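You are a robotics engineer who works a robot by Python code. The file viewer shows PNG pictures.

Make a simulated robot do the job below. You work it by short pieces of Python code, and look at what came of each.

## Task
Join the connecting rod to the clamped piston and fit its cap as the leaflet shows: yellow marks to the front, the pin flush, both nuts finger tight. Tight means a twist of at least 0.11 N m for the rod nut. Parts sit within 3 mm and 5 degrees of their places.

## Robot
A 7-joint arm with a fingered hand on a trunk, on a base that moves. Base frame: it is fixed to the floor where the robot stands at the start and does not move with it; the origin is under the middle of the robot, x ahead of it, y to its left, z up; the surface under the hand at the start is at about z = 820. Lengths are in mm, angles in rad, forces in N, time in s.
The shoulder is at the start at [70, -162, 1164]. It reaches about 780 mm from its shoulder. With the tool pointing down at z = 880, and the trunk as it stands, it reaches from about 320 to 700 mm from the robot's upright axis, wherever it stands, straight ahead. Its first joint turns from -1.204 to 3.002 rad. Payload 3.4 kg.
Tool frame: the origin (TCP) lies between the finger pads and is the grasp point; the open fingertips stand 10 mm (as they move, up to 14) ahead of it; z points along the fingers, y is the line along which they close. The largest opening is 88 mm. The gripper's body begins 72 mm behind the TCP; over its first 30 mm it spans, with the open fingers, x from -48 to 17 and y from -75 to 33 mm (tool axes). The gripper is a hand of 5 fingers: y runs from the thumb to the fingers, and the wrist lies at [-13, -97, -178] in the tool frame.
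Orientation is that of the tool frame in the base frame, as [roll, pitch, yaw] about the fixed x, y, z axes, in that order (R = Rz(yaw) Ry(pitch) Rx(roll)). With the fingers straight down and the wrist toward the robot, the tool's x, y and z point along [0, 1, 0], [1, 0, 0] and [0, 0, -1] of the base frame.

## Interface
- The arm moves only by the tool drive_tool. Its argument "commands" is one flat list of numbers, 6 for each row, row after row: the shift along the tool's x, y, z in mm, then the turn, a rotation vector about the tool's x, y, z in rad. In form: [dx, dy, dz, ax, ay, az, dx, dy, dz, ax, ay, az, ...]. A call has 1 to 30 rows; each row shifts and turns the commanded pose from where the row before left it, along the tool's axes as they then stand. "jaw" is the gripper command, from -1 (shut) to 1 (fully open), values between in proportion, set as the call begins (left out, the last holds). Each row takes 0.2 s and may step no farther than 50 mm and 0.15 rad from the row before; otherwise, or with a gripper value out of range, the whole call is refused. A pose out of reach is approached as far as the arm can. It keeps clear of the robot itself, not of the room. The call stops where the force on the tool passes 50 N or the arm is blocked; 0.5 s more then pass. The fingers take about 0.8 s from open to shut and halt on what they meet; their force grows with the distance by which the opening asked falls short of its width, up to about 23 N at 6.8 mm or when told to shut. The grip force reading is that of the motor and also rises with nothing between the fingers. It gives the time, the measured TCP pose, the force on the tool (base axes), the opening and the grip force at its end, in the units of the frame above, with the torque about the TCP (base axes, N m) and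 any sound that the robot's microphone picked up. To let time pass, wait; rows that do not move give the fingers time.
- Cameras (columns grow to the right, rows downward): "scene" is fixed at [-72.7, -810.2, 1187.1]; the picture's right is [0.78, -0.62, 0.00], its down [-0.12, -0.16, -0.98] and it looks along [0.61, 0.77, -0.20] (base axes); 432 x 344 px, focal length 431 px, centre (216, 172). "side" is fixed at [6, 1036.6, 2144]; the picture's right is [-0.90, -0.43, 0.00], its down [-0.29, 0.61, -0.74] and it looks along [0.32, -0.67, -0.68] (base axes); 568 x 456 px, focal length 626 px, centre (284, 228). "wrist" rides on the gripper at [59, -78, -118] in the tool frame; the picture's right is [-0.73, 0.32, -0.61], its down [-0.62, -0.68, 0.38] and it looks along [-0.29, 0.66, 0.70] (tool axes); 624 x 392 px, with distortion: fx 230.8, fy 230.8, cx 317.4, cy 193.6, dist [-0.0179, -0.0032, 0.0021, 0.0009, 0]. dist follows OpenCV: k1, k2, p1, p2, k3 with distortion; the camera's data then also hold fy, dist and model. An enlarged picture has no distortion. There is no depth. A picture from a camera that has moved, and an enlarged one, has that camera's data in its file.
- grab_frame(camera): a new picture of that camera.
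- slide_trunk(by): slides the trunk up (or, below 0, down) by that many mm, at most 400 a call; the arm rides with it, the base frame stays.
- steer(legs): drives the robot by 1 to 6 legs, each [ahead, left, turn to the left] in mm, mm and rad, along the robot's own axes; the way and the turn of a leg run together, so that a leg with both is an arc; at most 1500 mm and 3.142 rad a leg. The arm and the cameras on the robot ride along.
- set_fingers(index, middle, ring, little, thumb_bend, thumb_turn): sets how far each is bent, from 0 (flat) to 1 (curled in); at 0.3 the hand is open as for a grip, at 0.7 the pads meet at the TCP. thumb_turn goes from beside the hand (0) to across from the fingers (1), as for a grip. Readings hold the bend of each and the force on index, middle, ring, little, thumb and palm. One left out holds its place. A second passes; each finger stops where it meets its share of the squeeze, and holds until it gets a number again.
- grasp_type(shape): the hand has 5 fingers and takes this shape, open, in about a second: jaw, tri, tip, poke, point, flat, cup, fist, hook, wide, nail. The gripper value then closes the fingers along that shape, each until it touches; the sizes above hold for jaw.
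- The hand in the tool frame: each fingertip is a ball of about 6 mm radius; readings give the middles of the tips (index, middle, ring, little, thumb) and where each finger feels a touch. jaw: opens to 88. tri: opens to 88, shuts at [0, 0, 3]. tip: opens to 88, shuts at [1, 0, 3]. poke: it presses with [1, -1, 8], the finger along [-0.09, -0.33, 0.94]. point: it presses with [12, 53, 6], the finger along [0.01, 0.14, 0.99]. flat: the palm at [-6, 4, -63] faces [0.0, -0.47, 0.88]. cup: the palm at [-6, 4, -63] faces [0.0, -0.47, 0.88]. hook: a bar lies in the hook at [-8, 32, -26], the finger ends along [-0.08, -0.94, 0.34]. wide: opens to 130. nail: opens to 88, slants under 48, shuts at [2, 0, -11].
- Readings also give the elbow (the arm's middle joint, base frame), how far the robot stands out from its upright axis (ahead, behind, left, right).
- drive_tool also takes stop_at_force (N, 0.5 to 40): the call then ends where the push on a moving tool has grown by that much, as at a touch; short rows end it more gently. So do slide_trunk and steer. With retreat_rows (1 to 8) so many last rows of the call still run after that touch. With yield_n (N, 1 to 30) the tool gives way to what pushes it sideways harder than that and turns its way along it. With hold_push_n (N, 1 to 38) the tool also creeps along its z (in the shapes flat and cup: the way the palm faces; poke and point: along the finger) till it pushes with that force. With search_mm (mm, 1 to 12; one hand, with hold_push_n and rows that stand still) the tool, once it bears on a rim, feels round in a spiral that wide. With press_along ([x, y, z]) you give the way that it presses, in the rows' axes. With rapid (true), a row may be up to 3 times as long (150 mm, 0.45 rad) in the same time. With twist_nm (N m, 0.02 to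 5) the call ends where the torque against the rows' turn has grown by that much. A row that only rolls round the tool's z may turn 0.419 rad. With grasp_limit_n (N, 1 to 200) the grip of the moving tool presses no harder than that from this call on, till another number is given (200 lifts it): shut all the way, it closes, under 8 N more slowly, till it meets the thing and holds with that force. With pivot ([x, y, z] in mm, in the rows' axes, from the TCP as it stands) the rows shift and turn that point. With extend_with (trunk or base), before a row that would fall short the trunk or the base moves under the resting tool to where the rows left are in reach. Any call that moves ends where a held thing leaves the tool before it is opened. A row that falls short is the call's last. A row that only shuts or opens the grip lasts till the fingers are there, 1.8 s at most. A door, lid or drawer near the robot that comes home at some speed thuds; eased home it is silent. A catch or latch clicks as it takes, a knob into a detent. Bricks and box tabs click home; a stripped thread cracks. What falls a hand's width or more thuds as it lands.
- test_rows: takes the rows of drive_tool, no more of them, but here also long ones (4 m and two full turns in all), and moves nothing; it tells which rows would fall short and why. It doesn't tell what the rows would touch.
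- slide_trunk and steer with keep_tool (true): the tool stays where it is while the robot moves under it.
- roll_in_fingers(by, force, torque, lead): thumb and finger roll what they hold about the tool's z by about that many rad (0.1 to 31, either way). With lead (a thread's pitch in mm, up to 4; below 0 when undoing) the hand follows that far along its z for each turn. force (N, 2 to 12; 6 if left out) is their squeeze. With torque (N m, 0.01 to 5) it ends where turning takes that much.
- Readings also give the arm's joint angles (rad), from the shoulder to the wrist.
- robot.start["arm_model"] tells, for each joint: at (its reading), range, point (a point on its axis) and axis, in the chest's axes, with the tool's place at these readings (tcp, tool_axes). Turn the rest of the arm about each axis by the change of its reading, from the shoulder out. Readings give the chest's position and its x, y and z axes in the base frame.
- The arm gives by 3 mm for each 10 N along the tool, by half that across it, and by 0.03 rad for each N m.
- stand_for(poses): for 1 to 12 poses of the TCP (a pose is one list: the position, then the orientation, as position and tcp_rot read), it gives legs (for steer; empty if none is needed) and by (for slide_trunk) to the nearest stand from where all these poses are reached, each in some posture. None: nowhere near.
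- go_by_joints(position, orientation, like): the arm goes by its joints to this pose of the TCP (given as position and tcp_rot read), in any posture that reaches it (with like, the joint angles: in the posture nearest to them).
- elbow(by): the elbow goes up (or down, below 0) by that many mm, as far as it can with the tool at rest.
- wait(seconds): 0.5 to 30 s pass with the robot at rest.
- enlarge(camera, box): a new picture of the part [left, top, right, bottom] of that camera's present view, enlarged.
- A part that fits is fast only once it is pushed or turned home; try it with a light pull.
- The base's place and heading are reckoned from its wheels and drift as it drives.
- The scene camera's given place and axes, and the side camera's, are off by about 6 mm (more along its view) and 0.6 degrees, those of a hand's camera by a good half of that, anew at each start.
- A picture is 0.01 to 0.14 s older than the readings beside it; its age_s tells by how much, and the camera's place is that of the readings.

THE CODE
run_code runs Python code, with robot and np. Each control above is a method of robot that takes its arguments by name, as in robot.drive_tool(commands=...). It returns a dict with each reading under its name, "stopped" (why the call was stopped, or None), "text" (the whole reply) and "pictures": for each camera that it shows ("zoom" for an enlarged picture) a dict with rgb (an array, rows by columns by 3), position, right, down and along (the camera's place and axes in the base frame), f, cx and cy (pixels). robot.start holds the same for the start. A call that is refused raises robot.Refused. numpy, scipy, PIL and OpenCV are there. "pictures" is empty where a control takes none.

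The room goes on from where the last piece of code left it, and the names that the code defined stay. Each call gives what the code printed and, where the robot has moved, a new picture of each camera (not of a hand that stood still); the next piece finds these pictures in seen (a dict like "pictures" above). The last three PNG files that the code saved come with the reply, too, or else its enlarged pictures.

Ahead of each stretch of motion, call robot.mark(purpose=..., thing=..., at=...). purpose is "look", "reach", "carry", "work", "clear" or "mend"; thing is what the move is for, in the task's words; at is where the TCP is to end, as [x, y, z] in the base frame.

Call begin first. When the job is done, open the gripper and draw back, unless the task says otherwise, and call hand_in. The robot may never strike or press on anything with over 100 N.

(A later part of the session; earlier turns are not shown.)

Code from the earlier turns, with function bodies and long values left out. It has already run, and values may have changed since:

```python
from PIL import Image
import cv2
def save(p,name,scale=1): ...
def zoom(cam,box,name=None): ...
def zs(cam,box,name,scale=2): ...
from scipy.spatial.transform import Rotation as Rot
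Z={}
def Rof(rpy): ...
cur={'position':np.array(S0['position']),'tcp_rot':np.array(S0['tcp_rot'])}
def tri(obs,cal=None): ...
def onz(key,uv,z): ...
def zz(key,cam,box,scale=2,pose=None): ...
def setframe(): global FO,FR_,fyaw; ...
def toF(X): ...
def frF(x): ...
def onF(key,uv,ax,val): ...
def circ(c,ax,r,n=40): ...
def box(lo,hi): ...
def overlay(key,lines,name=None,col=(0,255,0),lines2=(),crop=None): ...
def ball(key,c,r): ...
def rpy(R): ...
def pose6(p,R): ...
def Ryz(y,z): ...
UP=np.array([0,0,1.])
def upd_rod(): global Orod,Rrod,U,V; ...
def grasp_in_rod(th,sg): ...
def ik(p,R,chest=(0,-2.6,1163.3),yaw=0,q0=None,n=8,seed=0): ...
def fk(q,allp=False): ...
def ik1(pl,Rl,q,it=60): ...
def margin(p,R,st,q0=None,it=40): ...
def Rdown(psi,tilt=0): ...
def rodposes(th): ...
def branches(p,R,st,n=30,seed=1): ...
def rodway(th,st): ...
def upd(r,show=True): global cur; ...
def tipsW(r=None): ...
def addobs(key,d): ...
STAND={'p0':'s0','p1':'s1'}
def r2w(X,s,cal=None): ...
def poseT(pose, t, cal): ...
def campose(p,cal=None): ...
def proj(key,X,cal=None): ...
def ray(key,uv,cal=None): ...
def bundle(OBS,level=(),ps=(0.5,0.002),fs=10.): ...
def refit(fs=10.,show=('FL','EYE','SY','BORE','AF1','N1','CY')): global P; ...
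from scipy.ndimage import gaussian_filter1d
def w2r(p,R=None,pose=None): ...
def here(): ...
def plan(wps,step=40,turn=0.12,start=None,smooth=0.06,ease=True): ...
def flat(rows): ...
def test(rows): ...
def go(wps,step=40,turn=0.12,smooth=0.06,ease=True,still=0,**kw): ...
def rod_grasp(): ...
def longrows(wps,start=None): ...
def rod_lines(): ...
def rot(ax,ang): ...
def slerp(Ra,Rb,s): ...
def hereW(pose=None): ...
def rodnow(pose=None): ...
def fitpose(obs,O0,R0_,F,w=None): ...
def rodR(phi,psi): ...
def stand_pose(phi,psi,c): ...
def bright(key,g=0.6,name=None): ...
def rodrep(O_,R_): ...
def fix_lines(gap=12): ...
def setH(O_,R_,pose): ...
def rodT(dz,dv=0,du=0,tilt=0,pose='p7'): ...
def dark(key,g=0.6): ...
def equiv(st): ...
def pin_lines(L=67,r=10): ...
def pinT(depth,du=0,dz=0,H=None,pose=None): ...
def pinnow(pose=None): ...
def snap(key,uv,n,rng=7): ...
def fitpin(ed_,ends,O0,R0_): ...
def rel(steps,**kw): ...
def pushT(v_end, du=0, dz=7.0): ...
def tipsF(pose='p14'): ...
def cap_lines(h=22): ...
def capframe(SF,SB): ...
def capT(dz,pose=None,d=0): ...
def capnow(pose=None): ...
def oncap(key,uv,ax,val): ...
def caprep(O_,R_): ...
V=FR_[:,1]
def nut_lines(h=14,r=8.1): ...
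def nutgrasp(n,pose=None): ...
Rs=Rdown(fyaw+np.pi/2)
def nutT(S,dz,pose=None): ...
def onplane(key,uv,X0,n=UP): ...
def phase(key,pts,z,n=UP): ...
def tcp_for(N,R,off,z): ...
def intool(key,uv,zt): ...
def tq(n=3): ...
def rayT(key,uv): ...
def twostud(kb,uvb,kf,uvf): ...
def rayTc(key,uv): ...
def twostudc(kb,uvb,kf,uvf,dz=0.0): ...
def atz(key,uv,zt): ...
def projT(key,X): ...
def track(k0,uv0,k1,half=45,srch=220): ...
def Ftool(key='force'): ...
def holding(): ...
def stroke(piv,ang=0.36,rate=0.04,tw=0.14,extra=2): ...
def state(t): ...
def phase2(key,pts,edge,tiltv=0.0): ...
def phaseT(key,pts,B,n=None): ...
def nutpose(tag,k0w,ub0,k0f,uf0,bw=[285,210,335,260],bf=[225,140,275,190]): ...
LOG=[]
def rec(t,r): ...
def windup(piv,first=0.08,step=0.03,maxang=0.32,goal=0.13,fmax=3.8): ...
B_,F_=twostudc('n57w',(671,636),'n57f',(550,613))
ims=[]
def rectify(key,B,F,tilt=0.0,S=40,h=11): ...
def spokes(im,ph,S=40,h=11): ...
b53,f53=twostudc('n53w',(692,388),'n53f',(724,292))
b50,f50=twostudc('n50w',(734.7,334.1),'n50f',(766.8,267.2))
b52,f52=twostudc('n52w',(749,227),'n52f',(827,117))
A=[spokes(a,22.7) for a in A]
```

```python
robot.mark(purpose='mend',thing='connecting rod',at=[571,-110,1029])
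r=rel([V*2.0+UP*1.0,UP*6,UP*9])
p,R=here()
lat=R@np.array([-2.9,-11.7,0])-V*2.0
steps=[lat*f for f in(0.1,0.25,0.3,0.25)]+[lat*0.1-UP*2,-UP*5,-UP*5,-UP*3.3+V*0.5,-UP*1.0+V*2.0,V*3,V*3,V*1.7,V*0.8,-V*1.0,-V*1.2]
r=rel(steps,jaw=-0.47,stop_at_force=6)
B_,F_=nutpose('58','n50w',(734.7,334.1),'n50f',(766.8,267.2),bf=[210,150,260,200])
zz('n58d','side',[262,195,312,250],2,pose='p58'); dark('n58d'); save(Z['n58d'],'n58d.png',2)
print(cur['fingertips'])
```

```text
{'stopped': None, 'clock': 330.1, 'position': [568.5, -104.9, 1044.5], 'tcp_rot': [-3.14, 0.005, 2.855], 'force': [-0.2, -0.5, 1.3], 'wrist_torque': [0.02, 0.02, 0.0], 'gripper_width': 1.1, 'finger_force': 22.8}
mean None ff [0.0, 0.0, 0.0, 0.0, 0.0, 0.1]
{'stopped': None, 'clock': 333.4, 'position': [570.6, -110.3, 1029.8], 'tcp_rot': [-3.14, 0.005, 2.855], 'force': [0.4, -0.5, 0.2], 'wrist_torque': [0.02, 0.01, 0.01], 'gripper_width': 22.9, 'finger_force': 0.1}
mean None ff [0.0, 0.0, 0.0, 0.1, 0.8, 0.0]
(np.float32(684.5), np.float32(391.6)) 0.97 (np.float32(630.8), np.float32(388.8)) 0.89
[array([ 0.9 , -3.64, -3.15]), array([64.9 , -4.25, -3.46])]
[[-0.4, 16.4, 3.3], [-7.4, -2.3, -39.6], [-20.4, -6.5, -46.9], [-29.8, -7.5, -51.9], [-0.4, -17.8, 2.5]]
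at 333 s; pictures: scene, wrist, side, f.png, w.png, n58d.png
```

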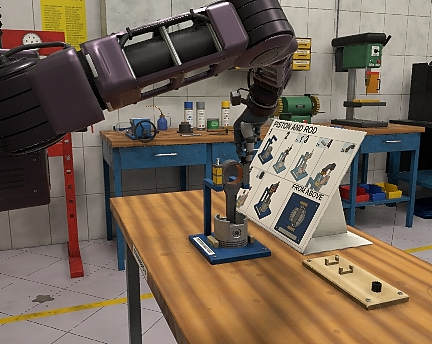

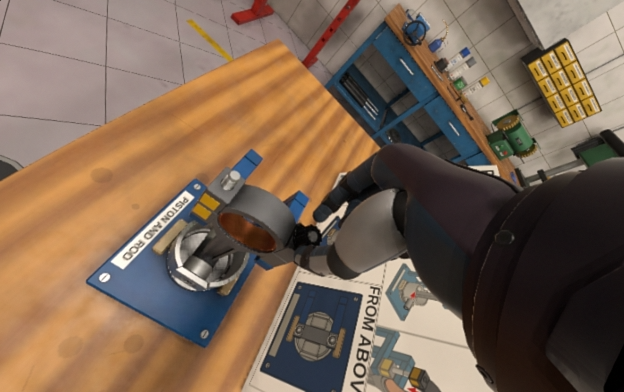

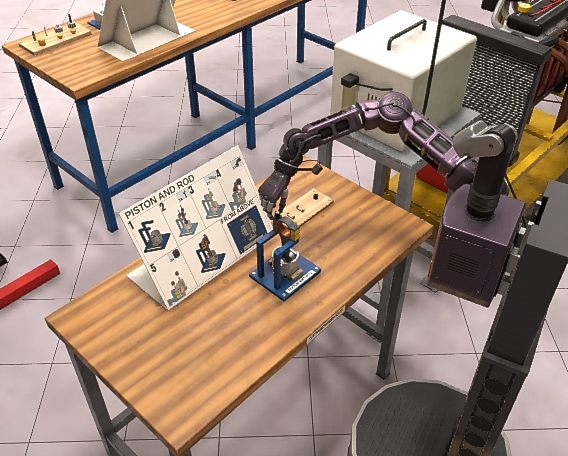

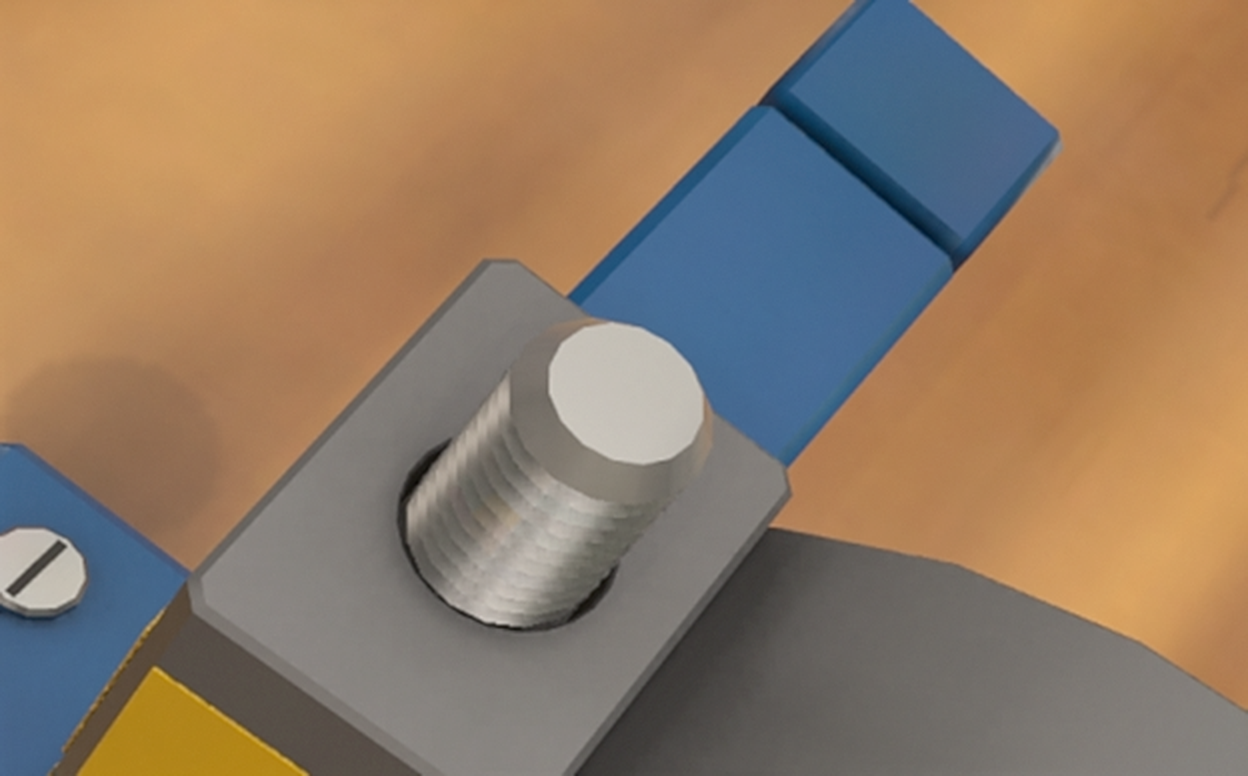

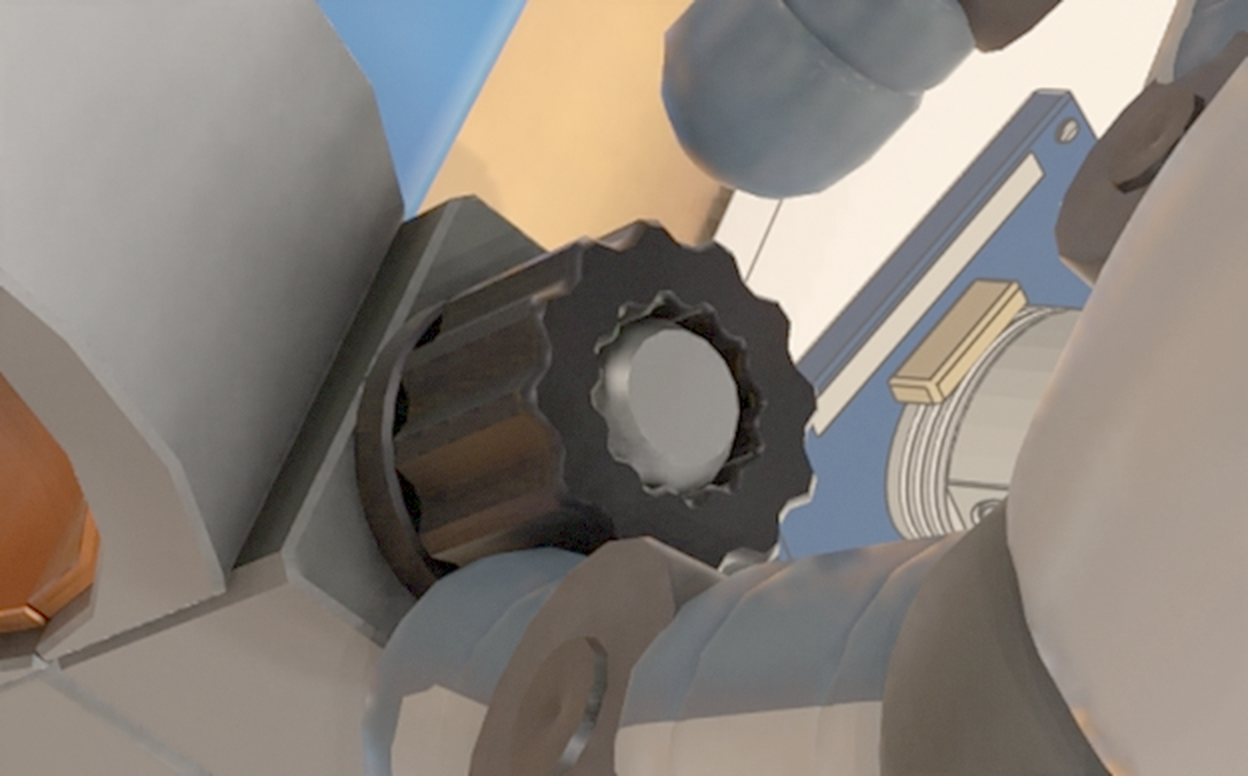

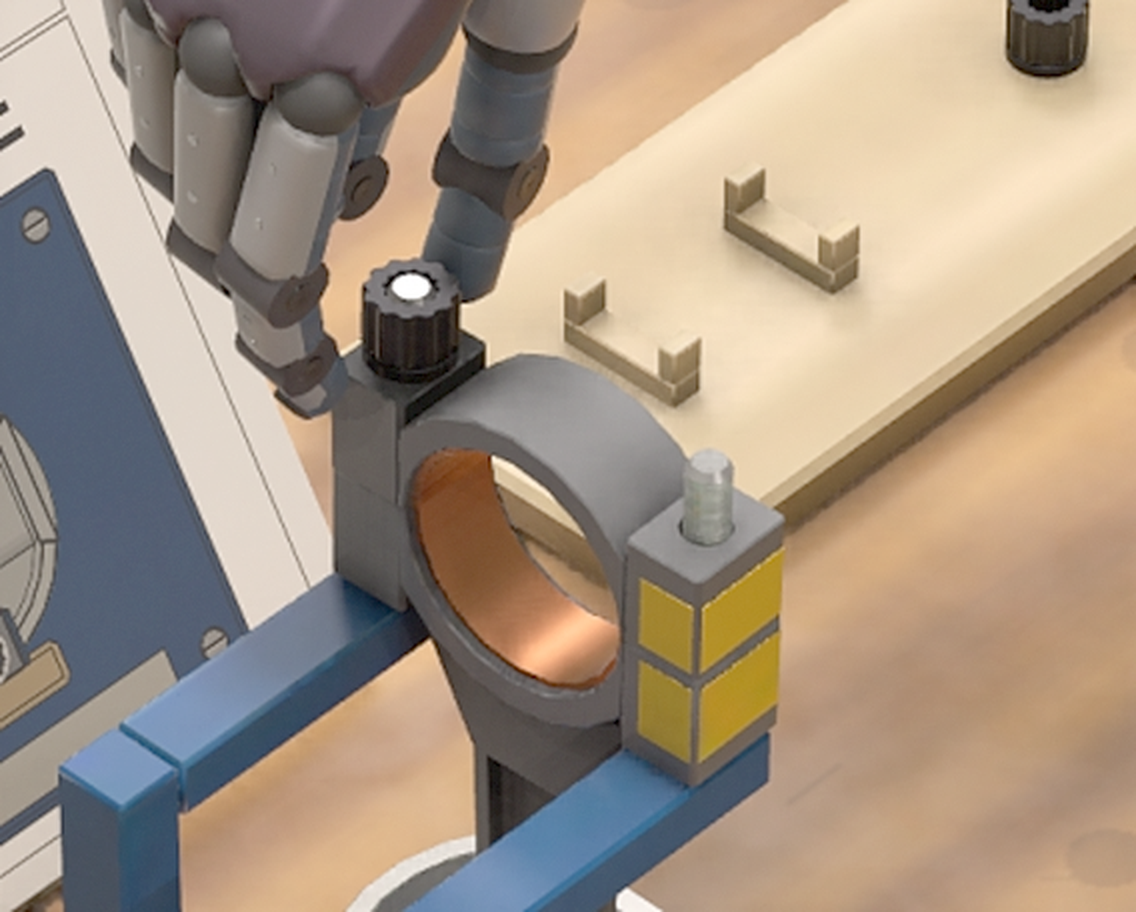

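```python
robot.mark(purpose='work',thing='rod nut',at=[571,-110,1029])
b58,f58=twostudc('n58w',(684.5,391.6),'n58f',(627,393))
r=upd(robot.roll_in_fingers(by=1.2,lead=1.25,torque=0.125,force=12)); print(r['text'])
B_,F_=nutpose('59','n58w',(684.5,391.6),'n58f',(627,393),bf=[210,150,260,200])
zz('n59d','side',[262,195,312,250],2,pose='p59'); dark('n59d'); save(Z['n59d'],'n59d.png',2)
A=[spokes(a,25.5) for a in[rectify('n58w',b58,f58,-0.02),rectify('n59w',B_,F_,-0.01)]]
Image.fromarray(np.hstack(A)).resize((1400,700)).save('rect.png')
```

```text
{'stopped': None, 'clock': 341.4, 'position': [567.1, -107.1, 1030.6], 'tcp_rot': [-3.138, 0.003, 2.854], 'force': [-5.0, 3.4, 1.5], 'wrist_torque': [-0.02, 0.01, -0.11], 'gripper_width': 18.4, 'finger_force': 0.1}
clock: 341.4
position: [567.1, -107.1, 1030.6]
tcp_rot: [-3.138, 0.003, 2.854]
force: [-5.0, 3.4, 1.5]
mean force: [0.55, -0.38, -0.03]
wrist_torque: [-0.02, 0.01, -0.11]
gripper_width: 18.4
finger_force: 0.1
shape: tip
bend: [0.63, 0.95, 0.97, 0.98, 0.62, 0.96]
finger forces: [0.1, 0.0, 0.0, 0.0, 6.3, 0.0]
fingertips: [[5.0, 13.0, 3.8], [-7.3, -2.3, -43.1], [-20.9, -5.1, -49.0], [-31.6, -4.3, -53.9], [9.3, -10.1, 1.5]]
touch: [-, -, -, -, [2.9, -13.7, -0.8]]
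joint angles: [1.96, 0.351, -2.089, 1.33, -0.686, 0.787, 2.407]
elbow: [349.4, -365.4, 1259.9]
trunk travel left (down, up): [-647.0, 293.0]
robot x, y, heading: [9.6, -99.9, -0.051]
stands out: [610.0, 261.0, 261.0, 321.0]
chest position: [10.6, -99.7, 1159.8]
chest axes: [[0.9987, -0.0518, 0.0004], [0.0518, 0.9987, -0.0002], [-0.0004, 0.0002, 1.0]]
fingers rolled: 1.902
strokes: 2
(np.float32(765.8), np.float32(596.8)) 0.75 (np.float32(691.6), np.float32(565.1)) 0.98
[array([ -5.03, -11.16,  -6.06]), array([ 58.97, -10.58,  -6.26])]
at 341 s; pictures: scene, wrist, side, w.png, n59d.png, rect.png
```

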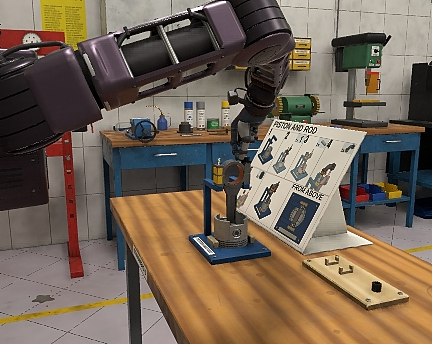

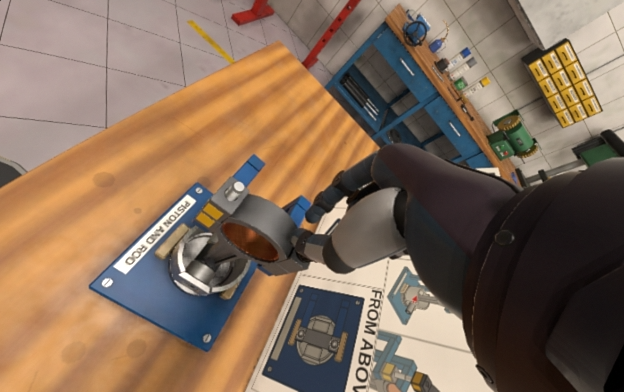

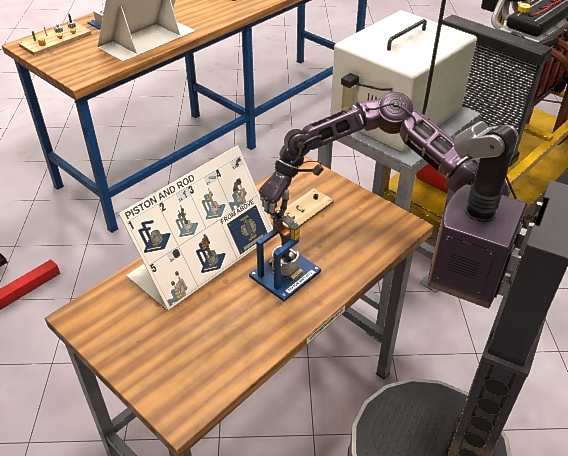

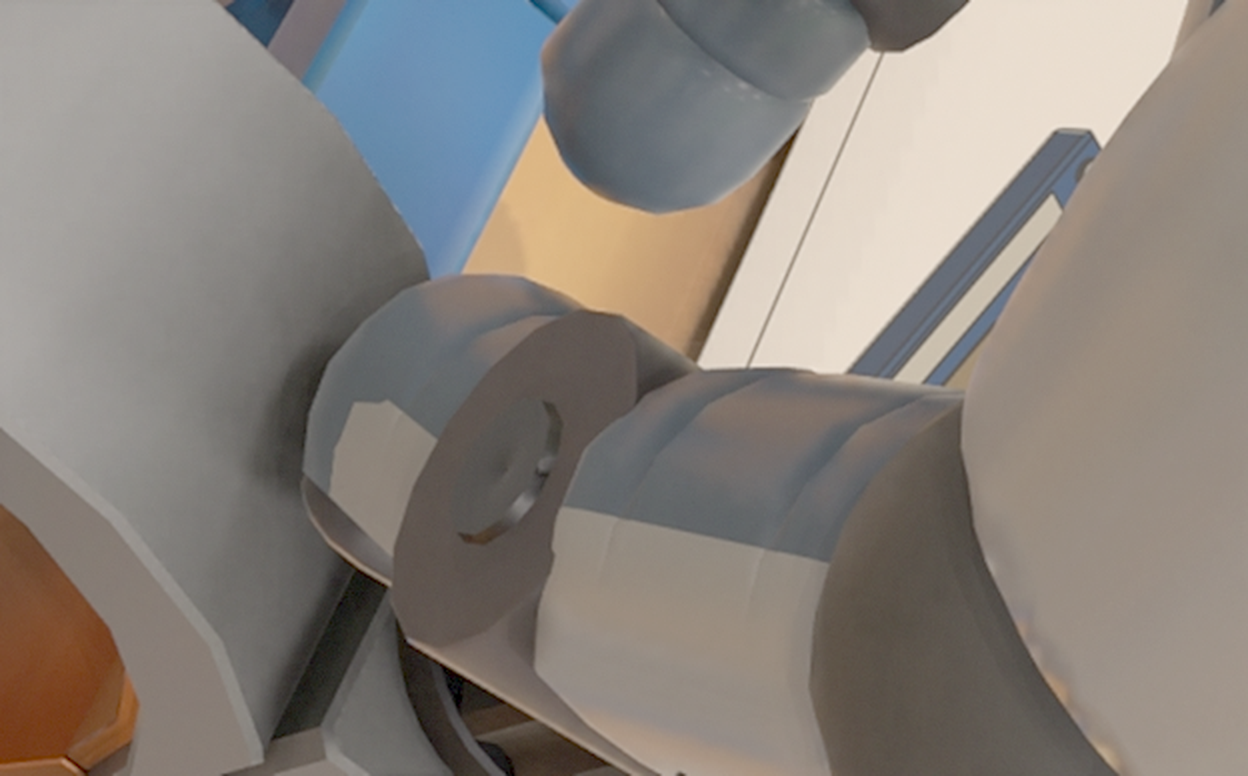

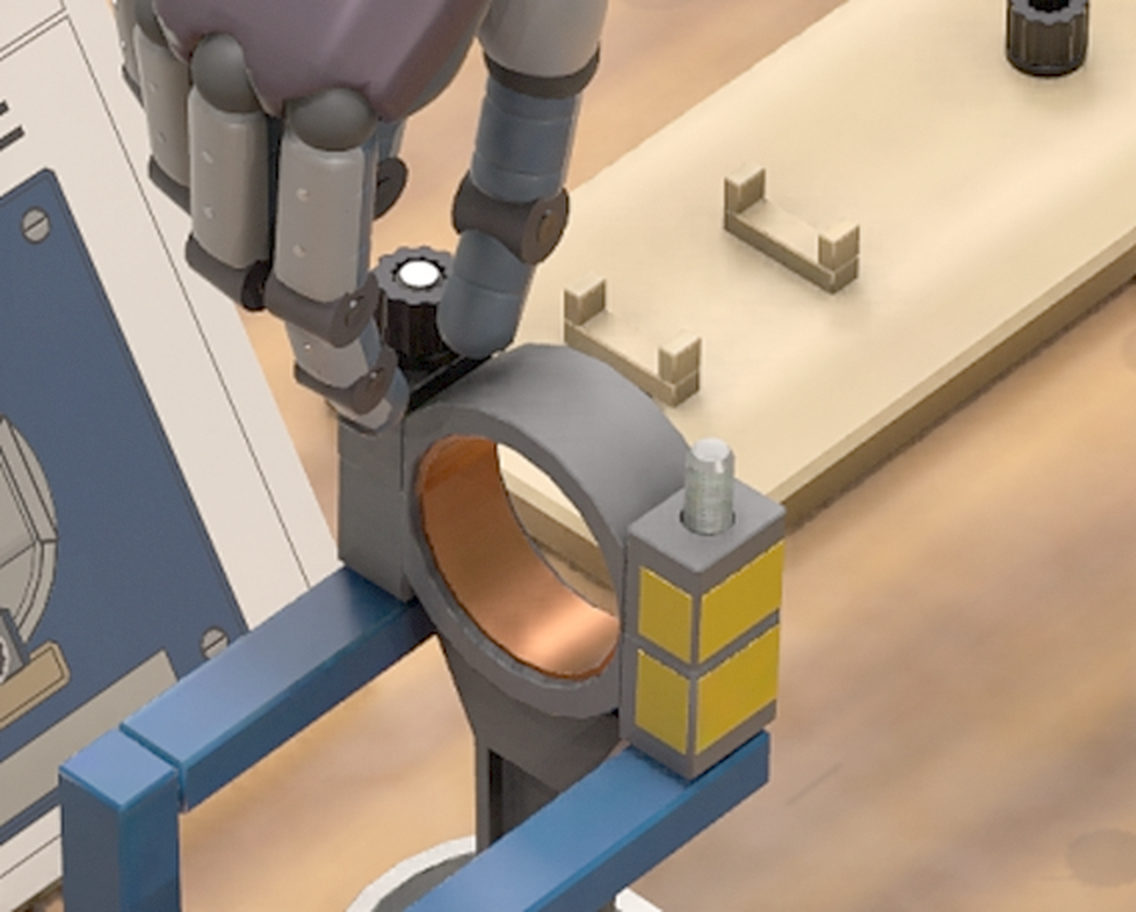

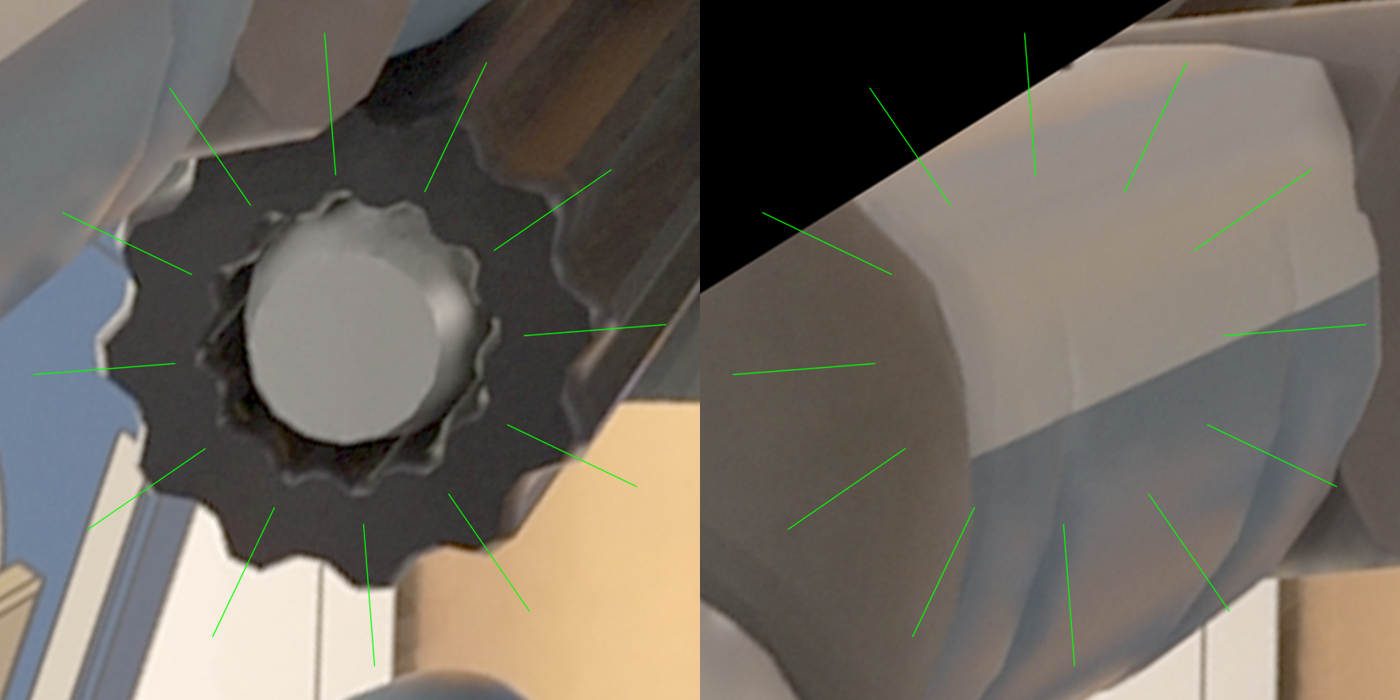

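```python
robot.mark(purpose='mend',thing='rod nut',at=[569,-115,1045])
r=upd(robot.drive_tool(commands=[2.5,0.5,-1.5,0,0,0, 1.5,0,-6,0,0,0, 0,0,-8.5,0,0,0]))
Rt=Rot.from_rotvec(UP*(3.07-2.827)).as_matrix()@Rs
Nn=np.array([569.6,-111.6,0])-V*5.5
pa=tcp_for(Nn,Rt,(1.0,-2.0),1044.5)
r=go([(pa,Rt)],step=4,turn=0.08,jaw=-0.43)
STAND['p60']='s2'
zz('n60w','wrist',[270,220,320,270],2,pose='p60'); dark('n60w',0.5); save(Z['n60w'],'n60w.png',2)
zz('n60f','wrist',[210,160,260,210],2,pose='p60'); dark('n60f',0.8); save(Z['n60f'],'n60f.png',2)
zz('n60d','side',[262,195,312,250],2,pose='p60'); dark('n60d'); save(Z['n60d'],'n60d.png',2)
print(cur['fingertips'])
```

```text
{'stopped': None, 'clock': 342.5, 'position': [565.2, -107.9, 1044.0], 'tcp_rot': [-3.14, 0.005, 2.855], 'force': [-0.6, -0.2, -0.2], 'wrist_torque': [0.01, 0.04, -0.02], 'gripper_width': 20.4, 'finger_force': 0.1}
{'stopped': None, 'clock': 343.8, 'position': [570.6, -115.8, 1046.1], 'tcp_rot': [3.137, 0.002, 3.073], 'force': [0.3, 0.2, 0.6], 'wrist_torque': [-0.01, -0.02, -0.01], 'gripper_width': 22.5, 'finger_force': 0.1}
err [ 1.6 -0.9  1.6] [ 4. -2.  2.] q [1.899, 0.335, -1.974, 1.164, -0.632, 1.028, 2.142]
[[0.4, 18.1, 3.6], [-6.9, -2.5, -38.8], [-21.0, -6.1, -47.1], [-31.4, -7.0, -51.5], [0.0, -20.6, 2.4]]
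at 344 s; pictures: scene, wrist, side, n60w.png, n60f.png, n60d.png
```

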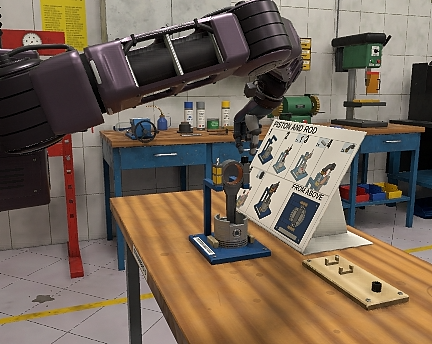

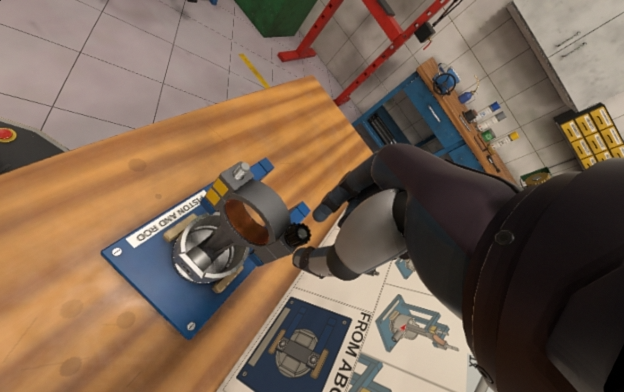

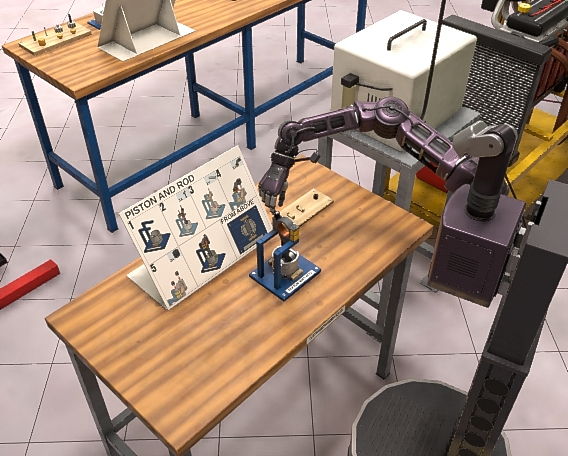

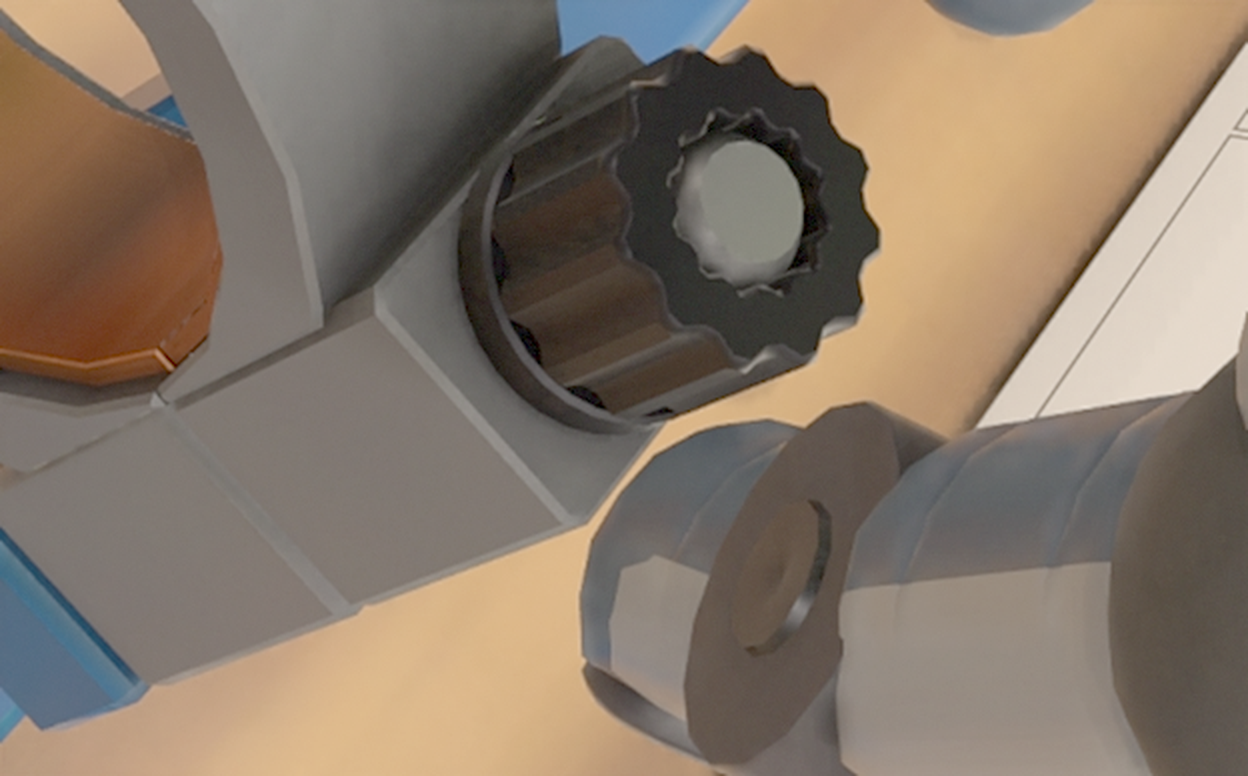

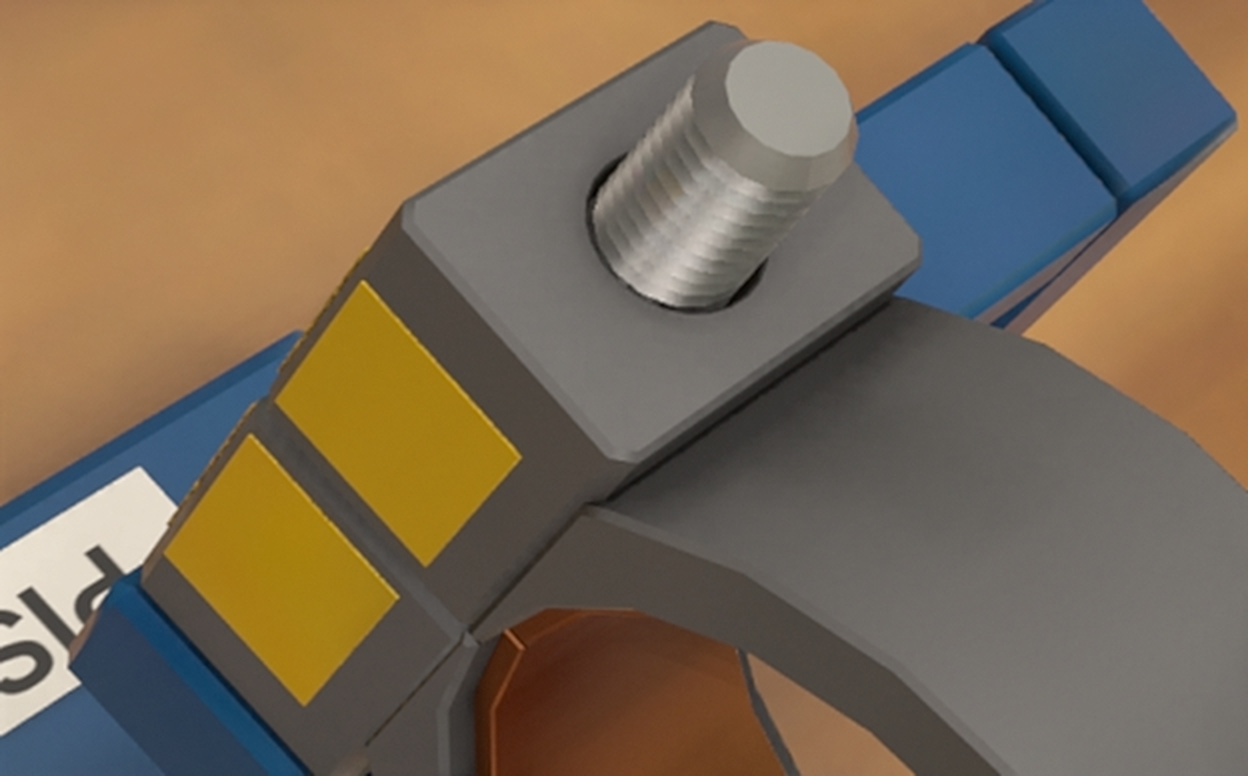

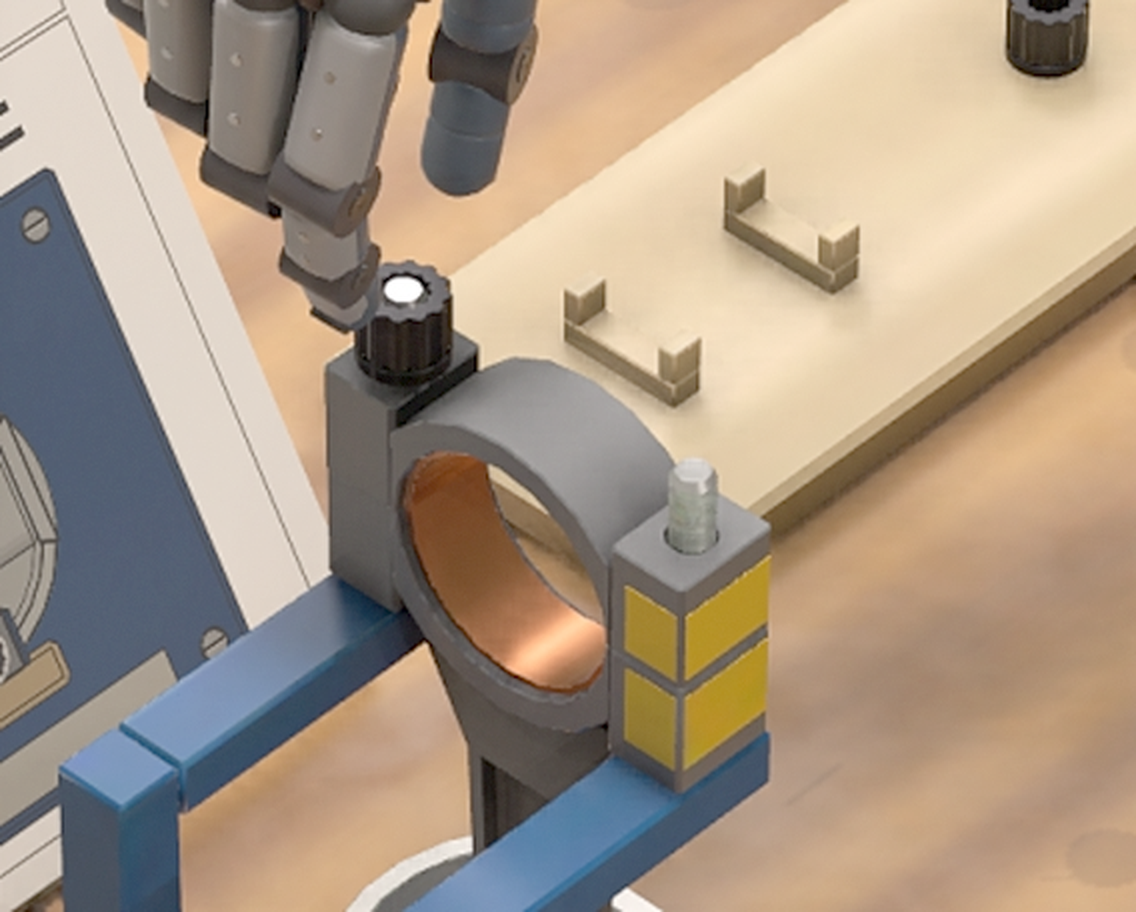

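```python
b60,f60=twostudc('n60w',(750,200),'n60f',(789,99)); print(b60.round(2),f60.round(2),'line',np.degrees(np.arctan2(*(f60-b60)[1::-1])).round(1))
print(phaseT('n60w',[(632,85),(692,48),(757,48),(822,92),(866,160),(880,240),(860,315),(812,352),(742,362),(672,322),(627,248),(614,165)],b60))
A=[spokes(a,25.5) for a in[rectify('n58w',b58,f58,-0.02),rectify('n60w',b60,f60,-0.005)]]
Image.fromarray(np.hstack(A)).resize((1400,700)).save('rect.png')
```

```text
[ 1.74  3.07 13.43] [63.92 18.25 13.38] line 13.7
next rib clockwise of the tips at 8.3 deg, q 0.98, c [1.7  3.12] R 7.85
at 344 s; pictures: rect.png
```

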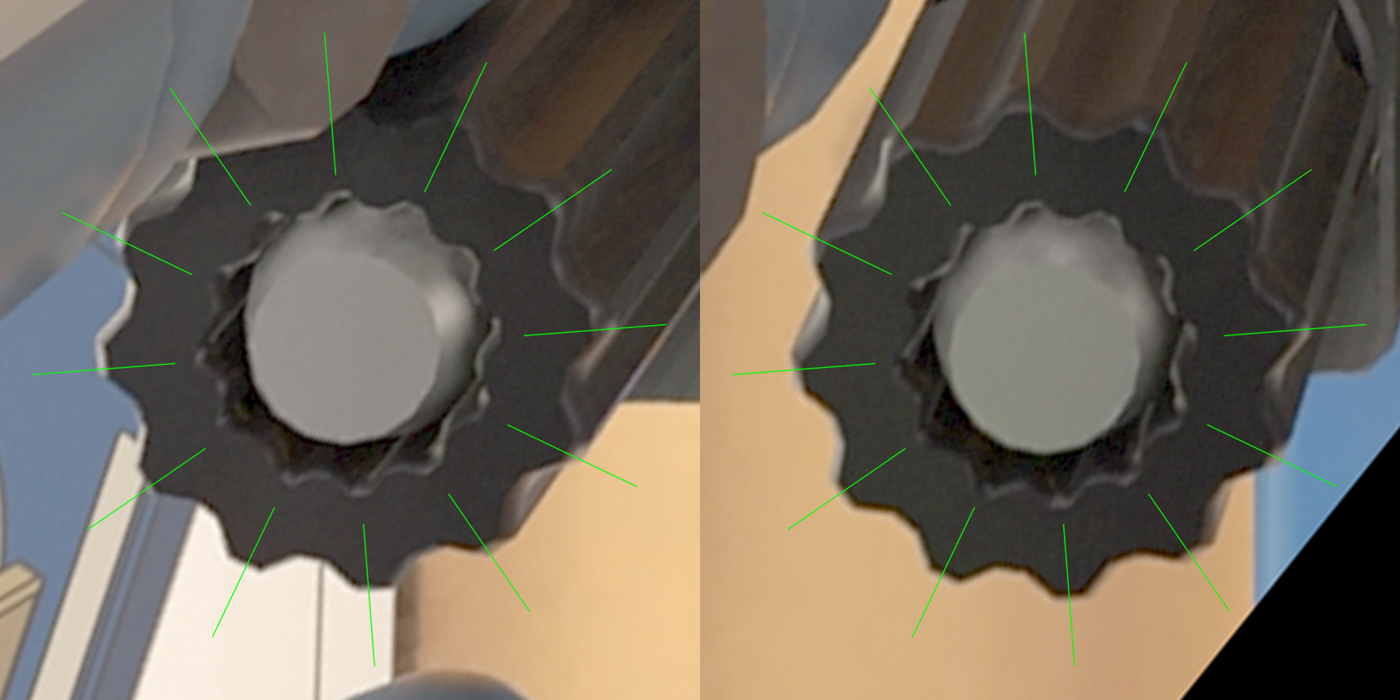

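```python
def polar(key,B,r0=3.9,r1=8.6):
    a=np.radians(np.arange(0,360,0.5)); rr=np.linspace(r0,r1,48)
    A_,R_=np.meshgrid(a,rr); Pts=np.stack([B[0]+R_*np.cos(A_),B[1]+R_*np.sin(A_),B[2]+0.25+0*R_],-1).reshape(-1,3)
    uv=projT(key,Pts)/Z[key]['scale']-0.5
    g=cv2.cvtColor(np.asarray(Z[key]['rgb']).astype(np.uint8),cv2.COLOR_RGB2GRAY).astype(np.float32)
    g=cv2.GaussianBlur(g,(0,0),0.8)
    im=cv2.remap(g,uv[:,0].reshape(A_.shape).astype(np.float32),uv[:,1].reshape(A_.shape).astype(np.float32),cv2.INTER_LINEAR)
    top=np.median(im[(rr>5.4)&(rr<6.6)]); return np.clip(np.abs(im-top),0,14),rr,a
def ribphase(key,B):
    m,rr,a=polar(key,B); out=[]
    inner=m[(rr>4.05)&(rr<5.1)].mean(0); outer=-m[(rr>7.1)&(rr<8.2)].mean(0)
    for sig in(inner,outer):
        sig=sig-gaussian_filter1d(sig,30,mode='wrap'); out.append((sig*np.exp(12j*(a-np.pi/2))).mean())
    return [round(np.degrees(np.angle(z)/12)%30,1) for z in(out[0],out[1],out[0]+out[1])],[round(abs(z),2) for z in out]
for k,B in[('n37w',atz('n37w',(712,380),-3.9)),('n38w',atz('n38w',(711,378),-3.9)),('n39w',atz('n39w',(700,391),-2.9)),('n50w',b50),('n52w',b52),('n53w',b53),('n58w',b58),('n60w',b60)]:
    print(k,ribphase(k,B))
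ln=lambda b,f: np.degrees(np.arctan2(*(f-b)[1::-1]))
print([round(ln(*x),1) for x in[(b50,f50),(b52,f52),(b53,f53),(b58,f58),(b60,f60)]])
```

```text
n37w ([np.float64(6.4), np.float64(4.1), np.float64(5.7)], [np.float64(0.96), np.float64(0.51)])
n38w ([np.float64(26.7), np.float64(27.1), np.float64(26.9)], [np.float64(0.42), np.float64(0.3)])
n39w ([np.float64(4.4), np.float64(6.2), np.float64(4.9)], [np.float64(1.2), np.float64(0.45)])
n50w ([np.float64(27.0), np.float64(26.5), np.float64(26.8)], [np.float64(1.02), np.float64(0.54)])
n52w ([np.float64(15.0), np.float64(13.5), np.float64(14.3)], [np.float64(1.03), np.float64(0.93)])
n53w ([np.float64(10.7), np.float64(8.6), np.float64(9.9)], [np.float64(0.98), np.float64(0.58)])
n58w ([np.float64(25.5), np.float64(28.0), np.float64(26.1)], [np.float64(0.86), np.float64(0.26)])
n60w ([np.float64(8.3), np.float64(7.7), np.float64(8.1)], [np.float64(1.07), np.float64(0.73)])
[np.float64(3.4), np.float64(21.2), np.float64(17.5), np.float64(-0.8), np.float64(13.7)]
at 344 s; pictures: none, as the robot has not moved
```

```python
robot.mark(purpose='reach',thing='rod nut',at=[570,-109,1029])
d=np.array([0.74,5.6,17.9])
rows=[np.r_[d[0]*a,d[1]*a,d[2]*b,0,0,0] for a,b in zip((.3,.4,.25,.05,0,0),(.08,.2,.28,.24,.14,.06))]
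r=upd(robot.drive_tool(commands=flat(rows),jaw=-0.47,stop_at_force=6))
BF=[220,140,270,190]
B_,F_=nutpose('61','n53w',(692,388),'n53f',(724,292),bf=BF)
print(ribphase('n61w',B_),ln(B_,F_))
```

```text
{'stopped': None, 'clock': 345.4, 'position': [570.0, -109.0, 1027.6], 'tcp_rot': [3.137, 0.001, 3.073], 'force': [-0.3, 0.7, -0.1], 'wrist_torque': [0.01, 0.03, 0.01], 'gripper_width': 22.5, 'finger_force': 0.1}
(np.float32(721.0), np.float32(376.5)) 0.97 (np.float32(747.2), np.float32(314.5)) 0.76
[array([ 0.36, -3.44, -5.  ]), array([62.57, 11.59, -4.99])]
([np.float64(8.6), np.float64(8.5), np.float64(8.6)], [np.float64(1.15), np.float64(0.8)]) 13.583473655621582
at 345 s; pictures: scene, wrist, side, n61f.png, f.png, w.png
```

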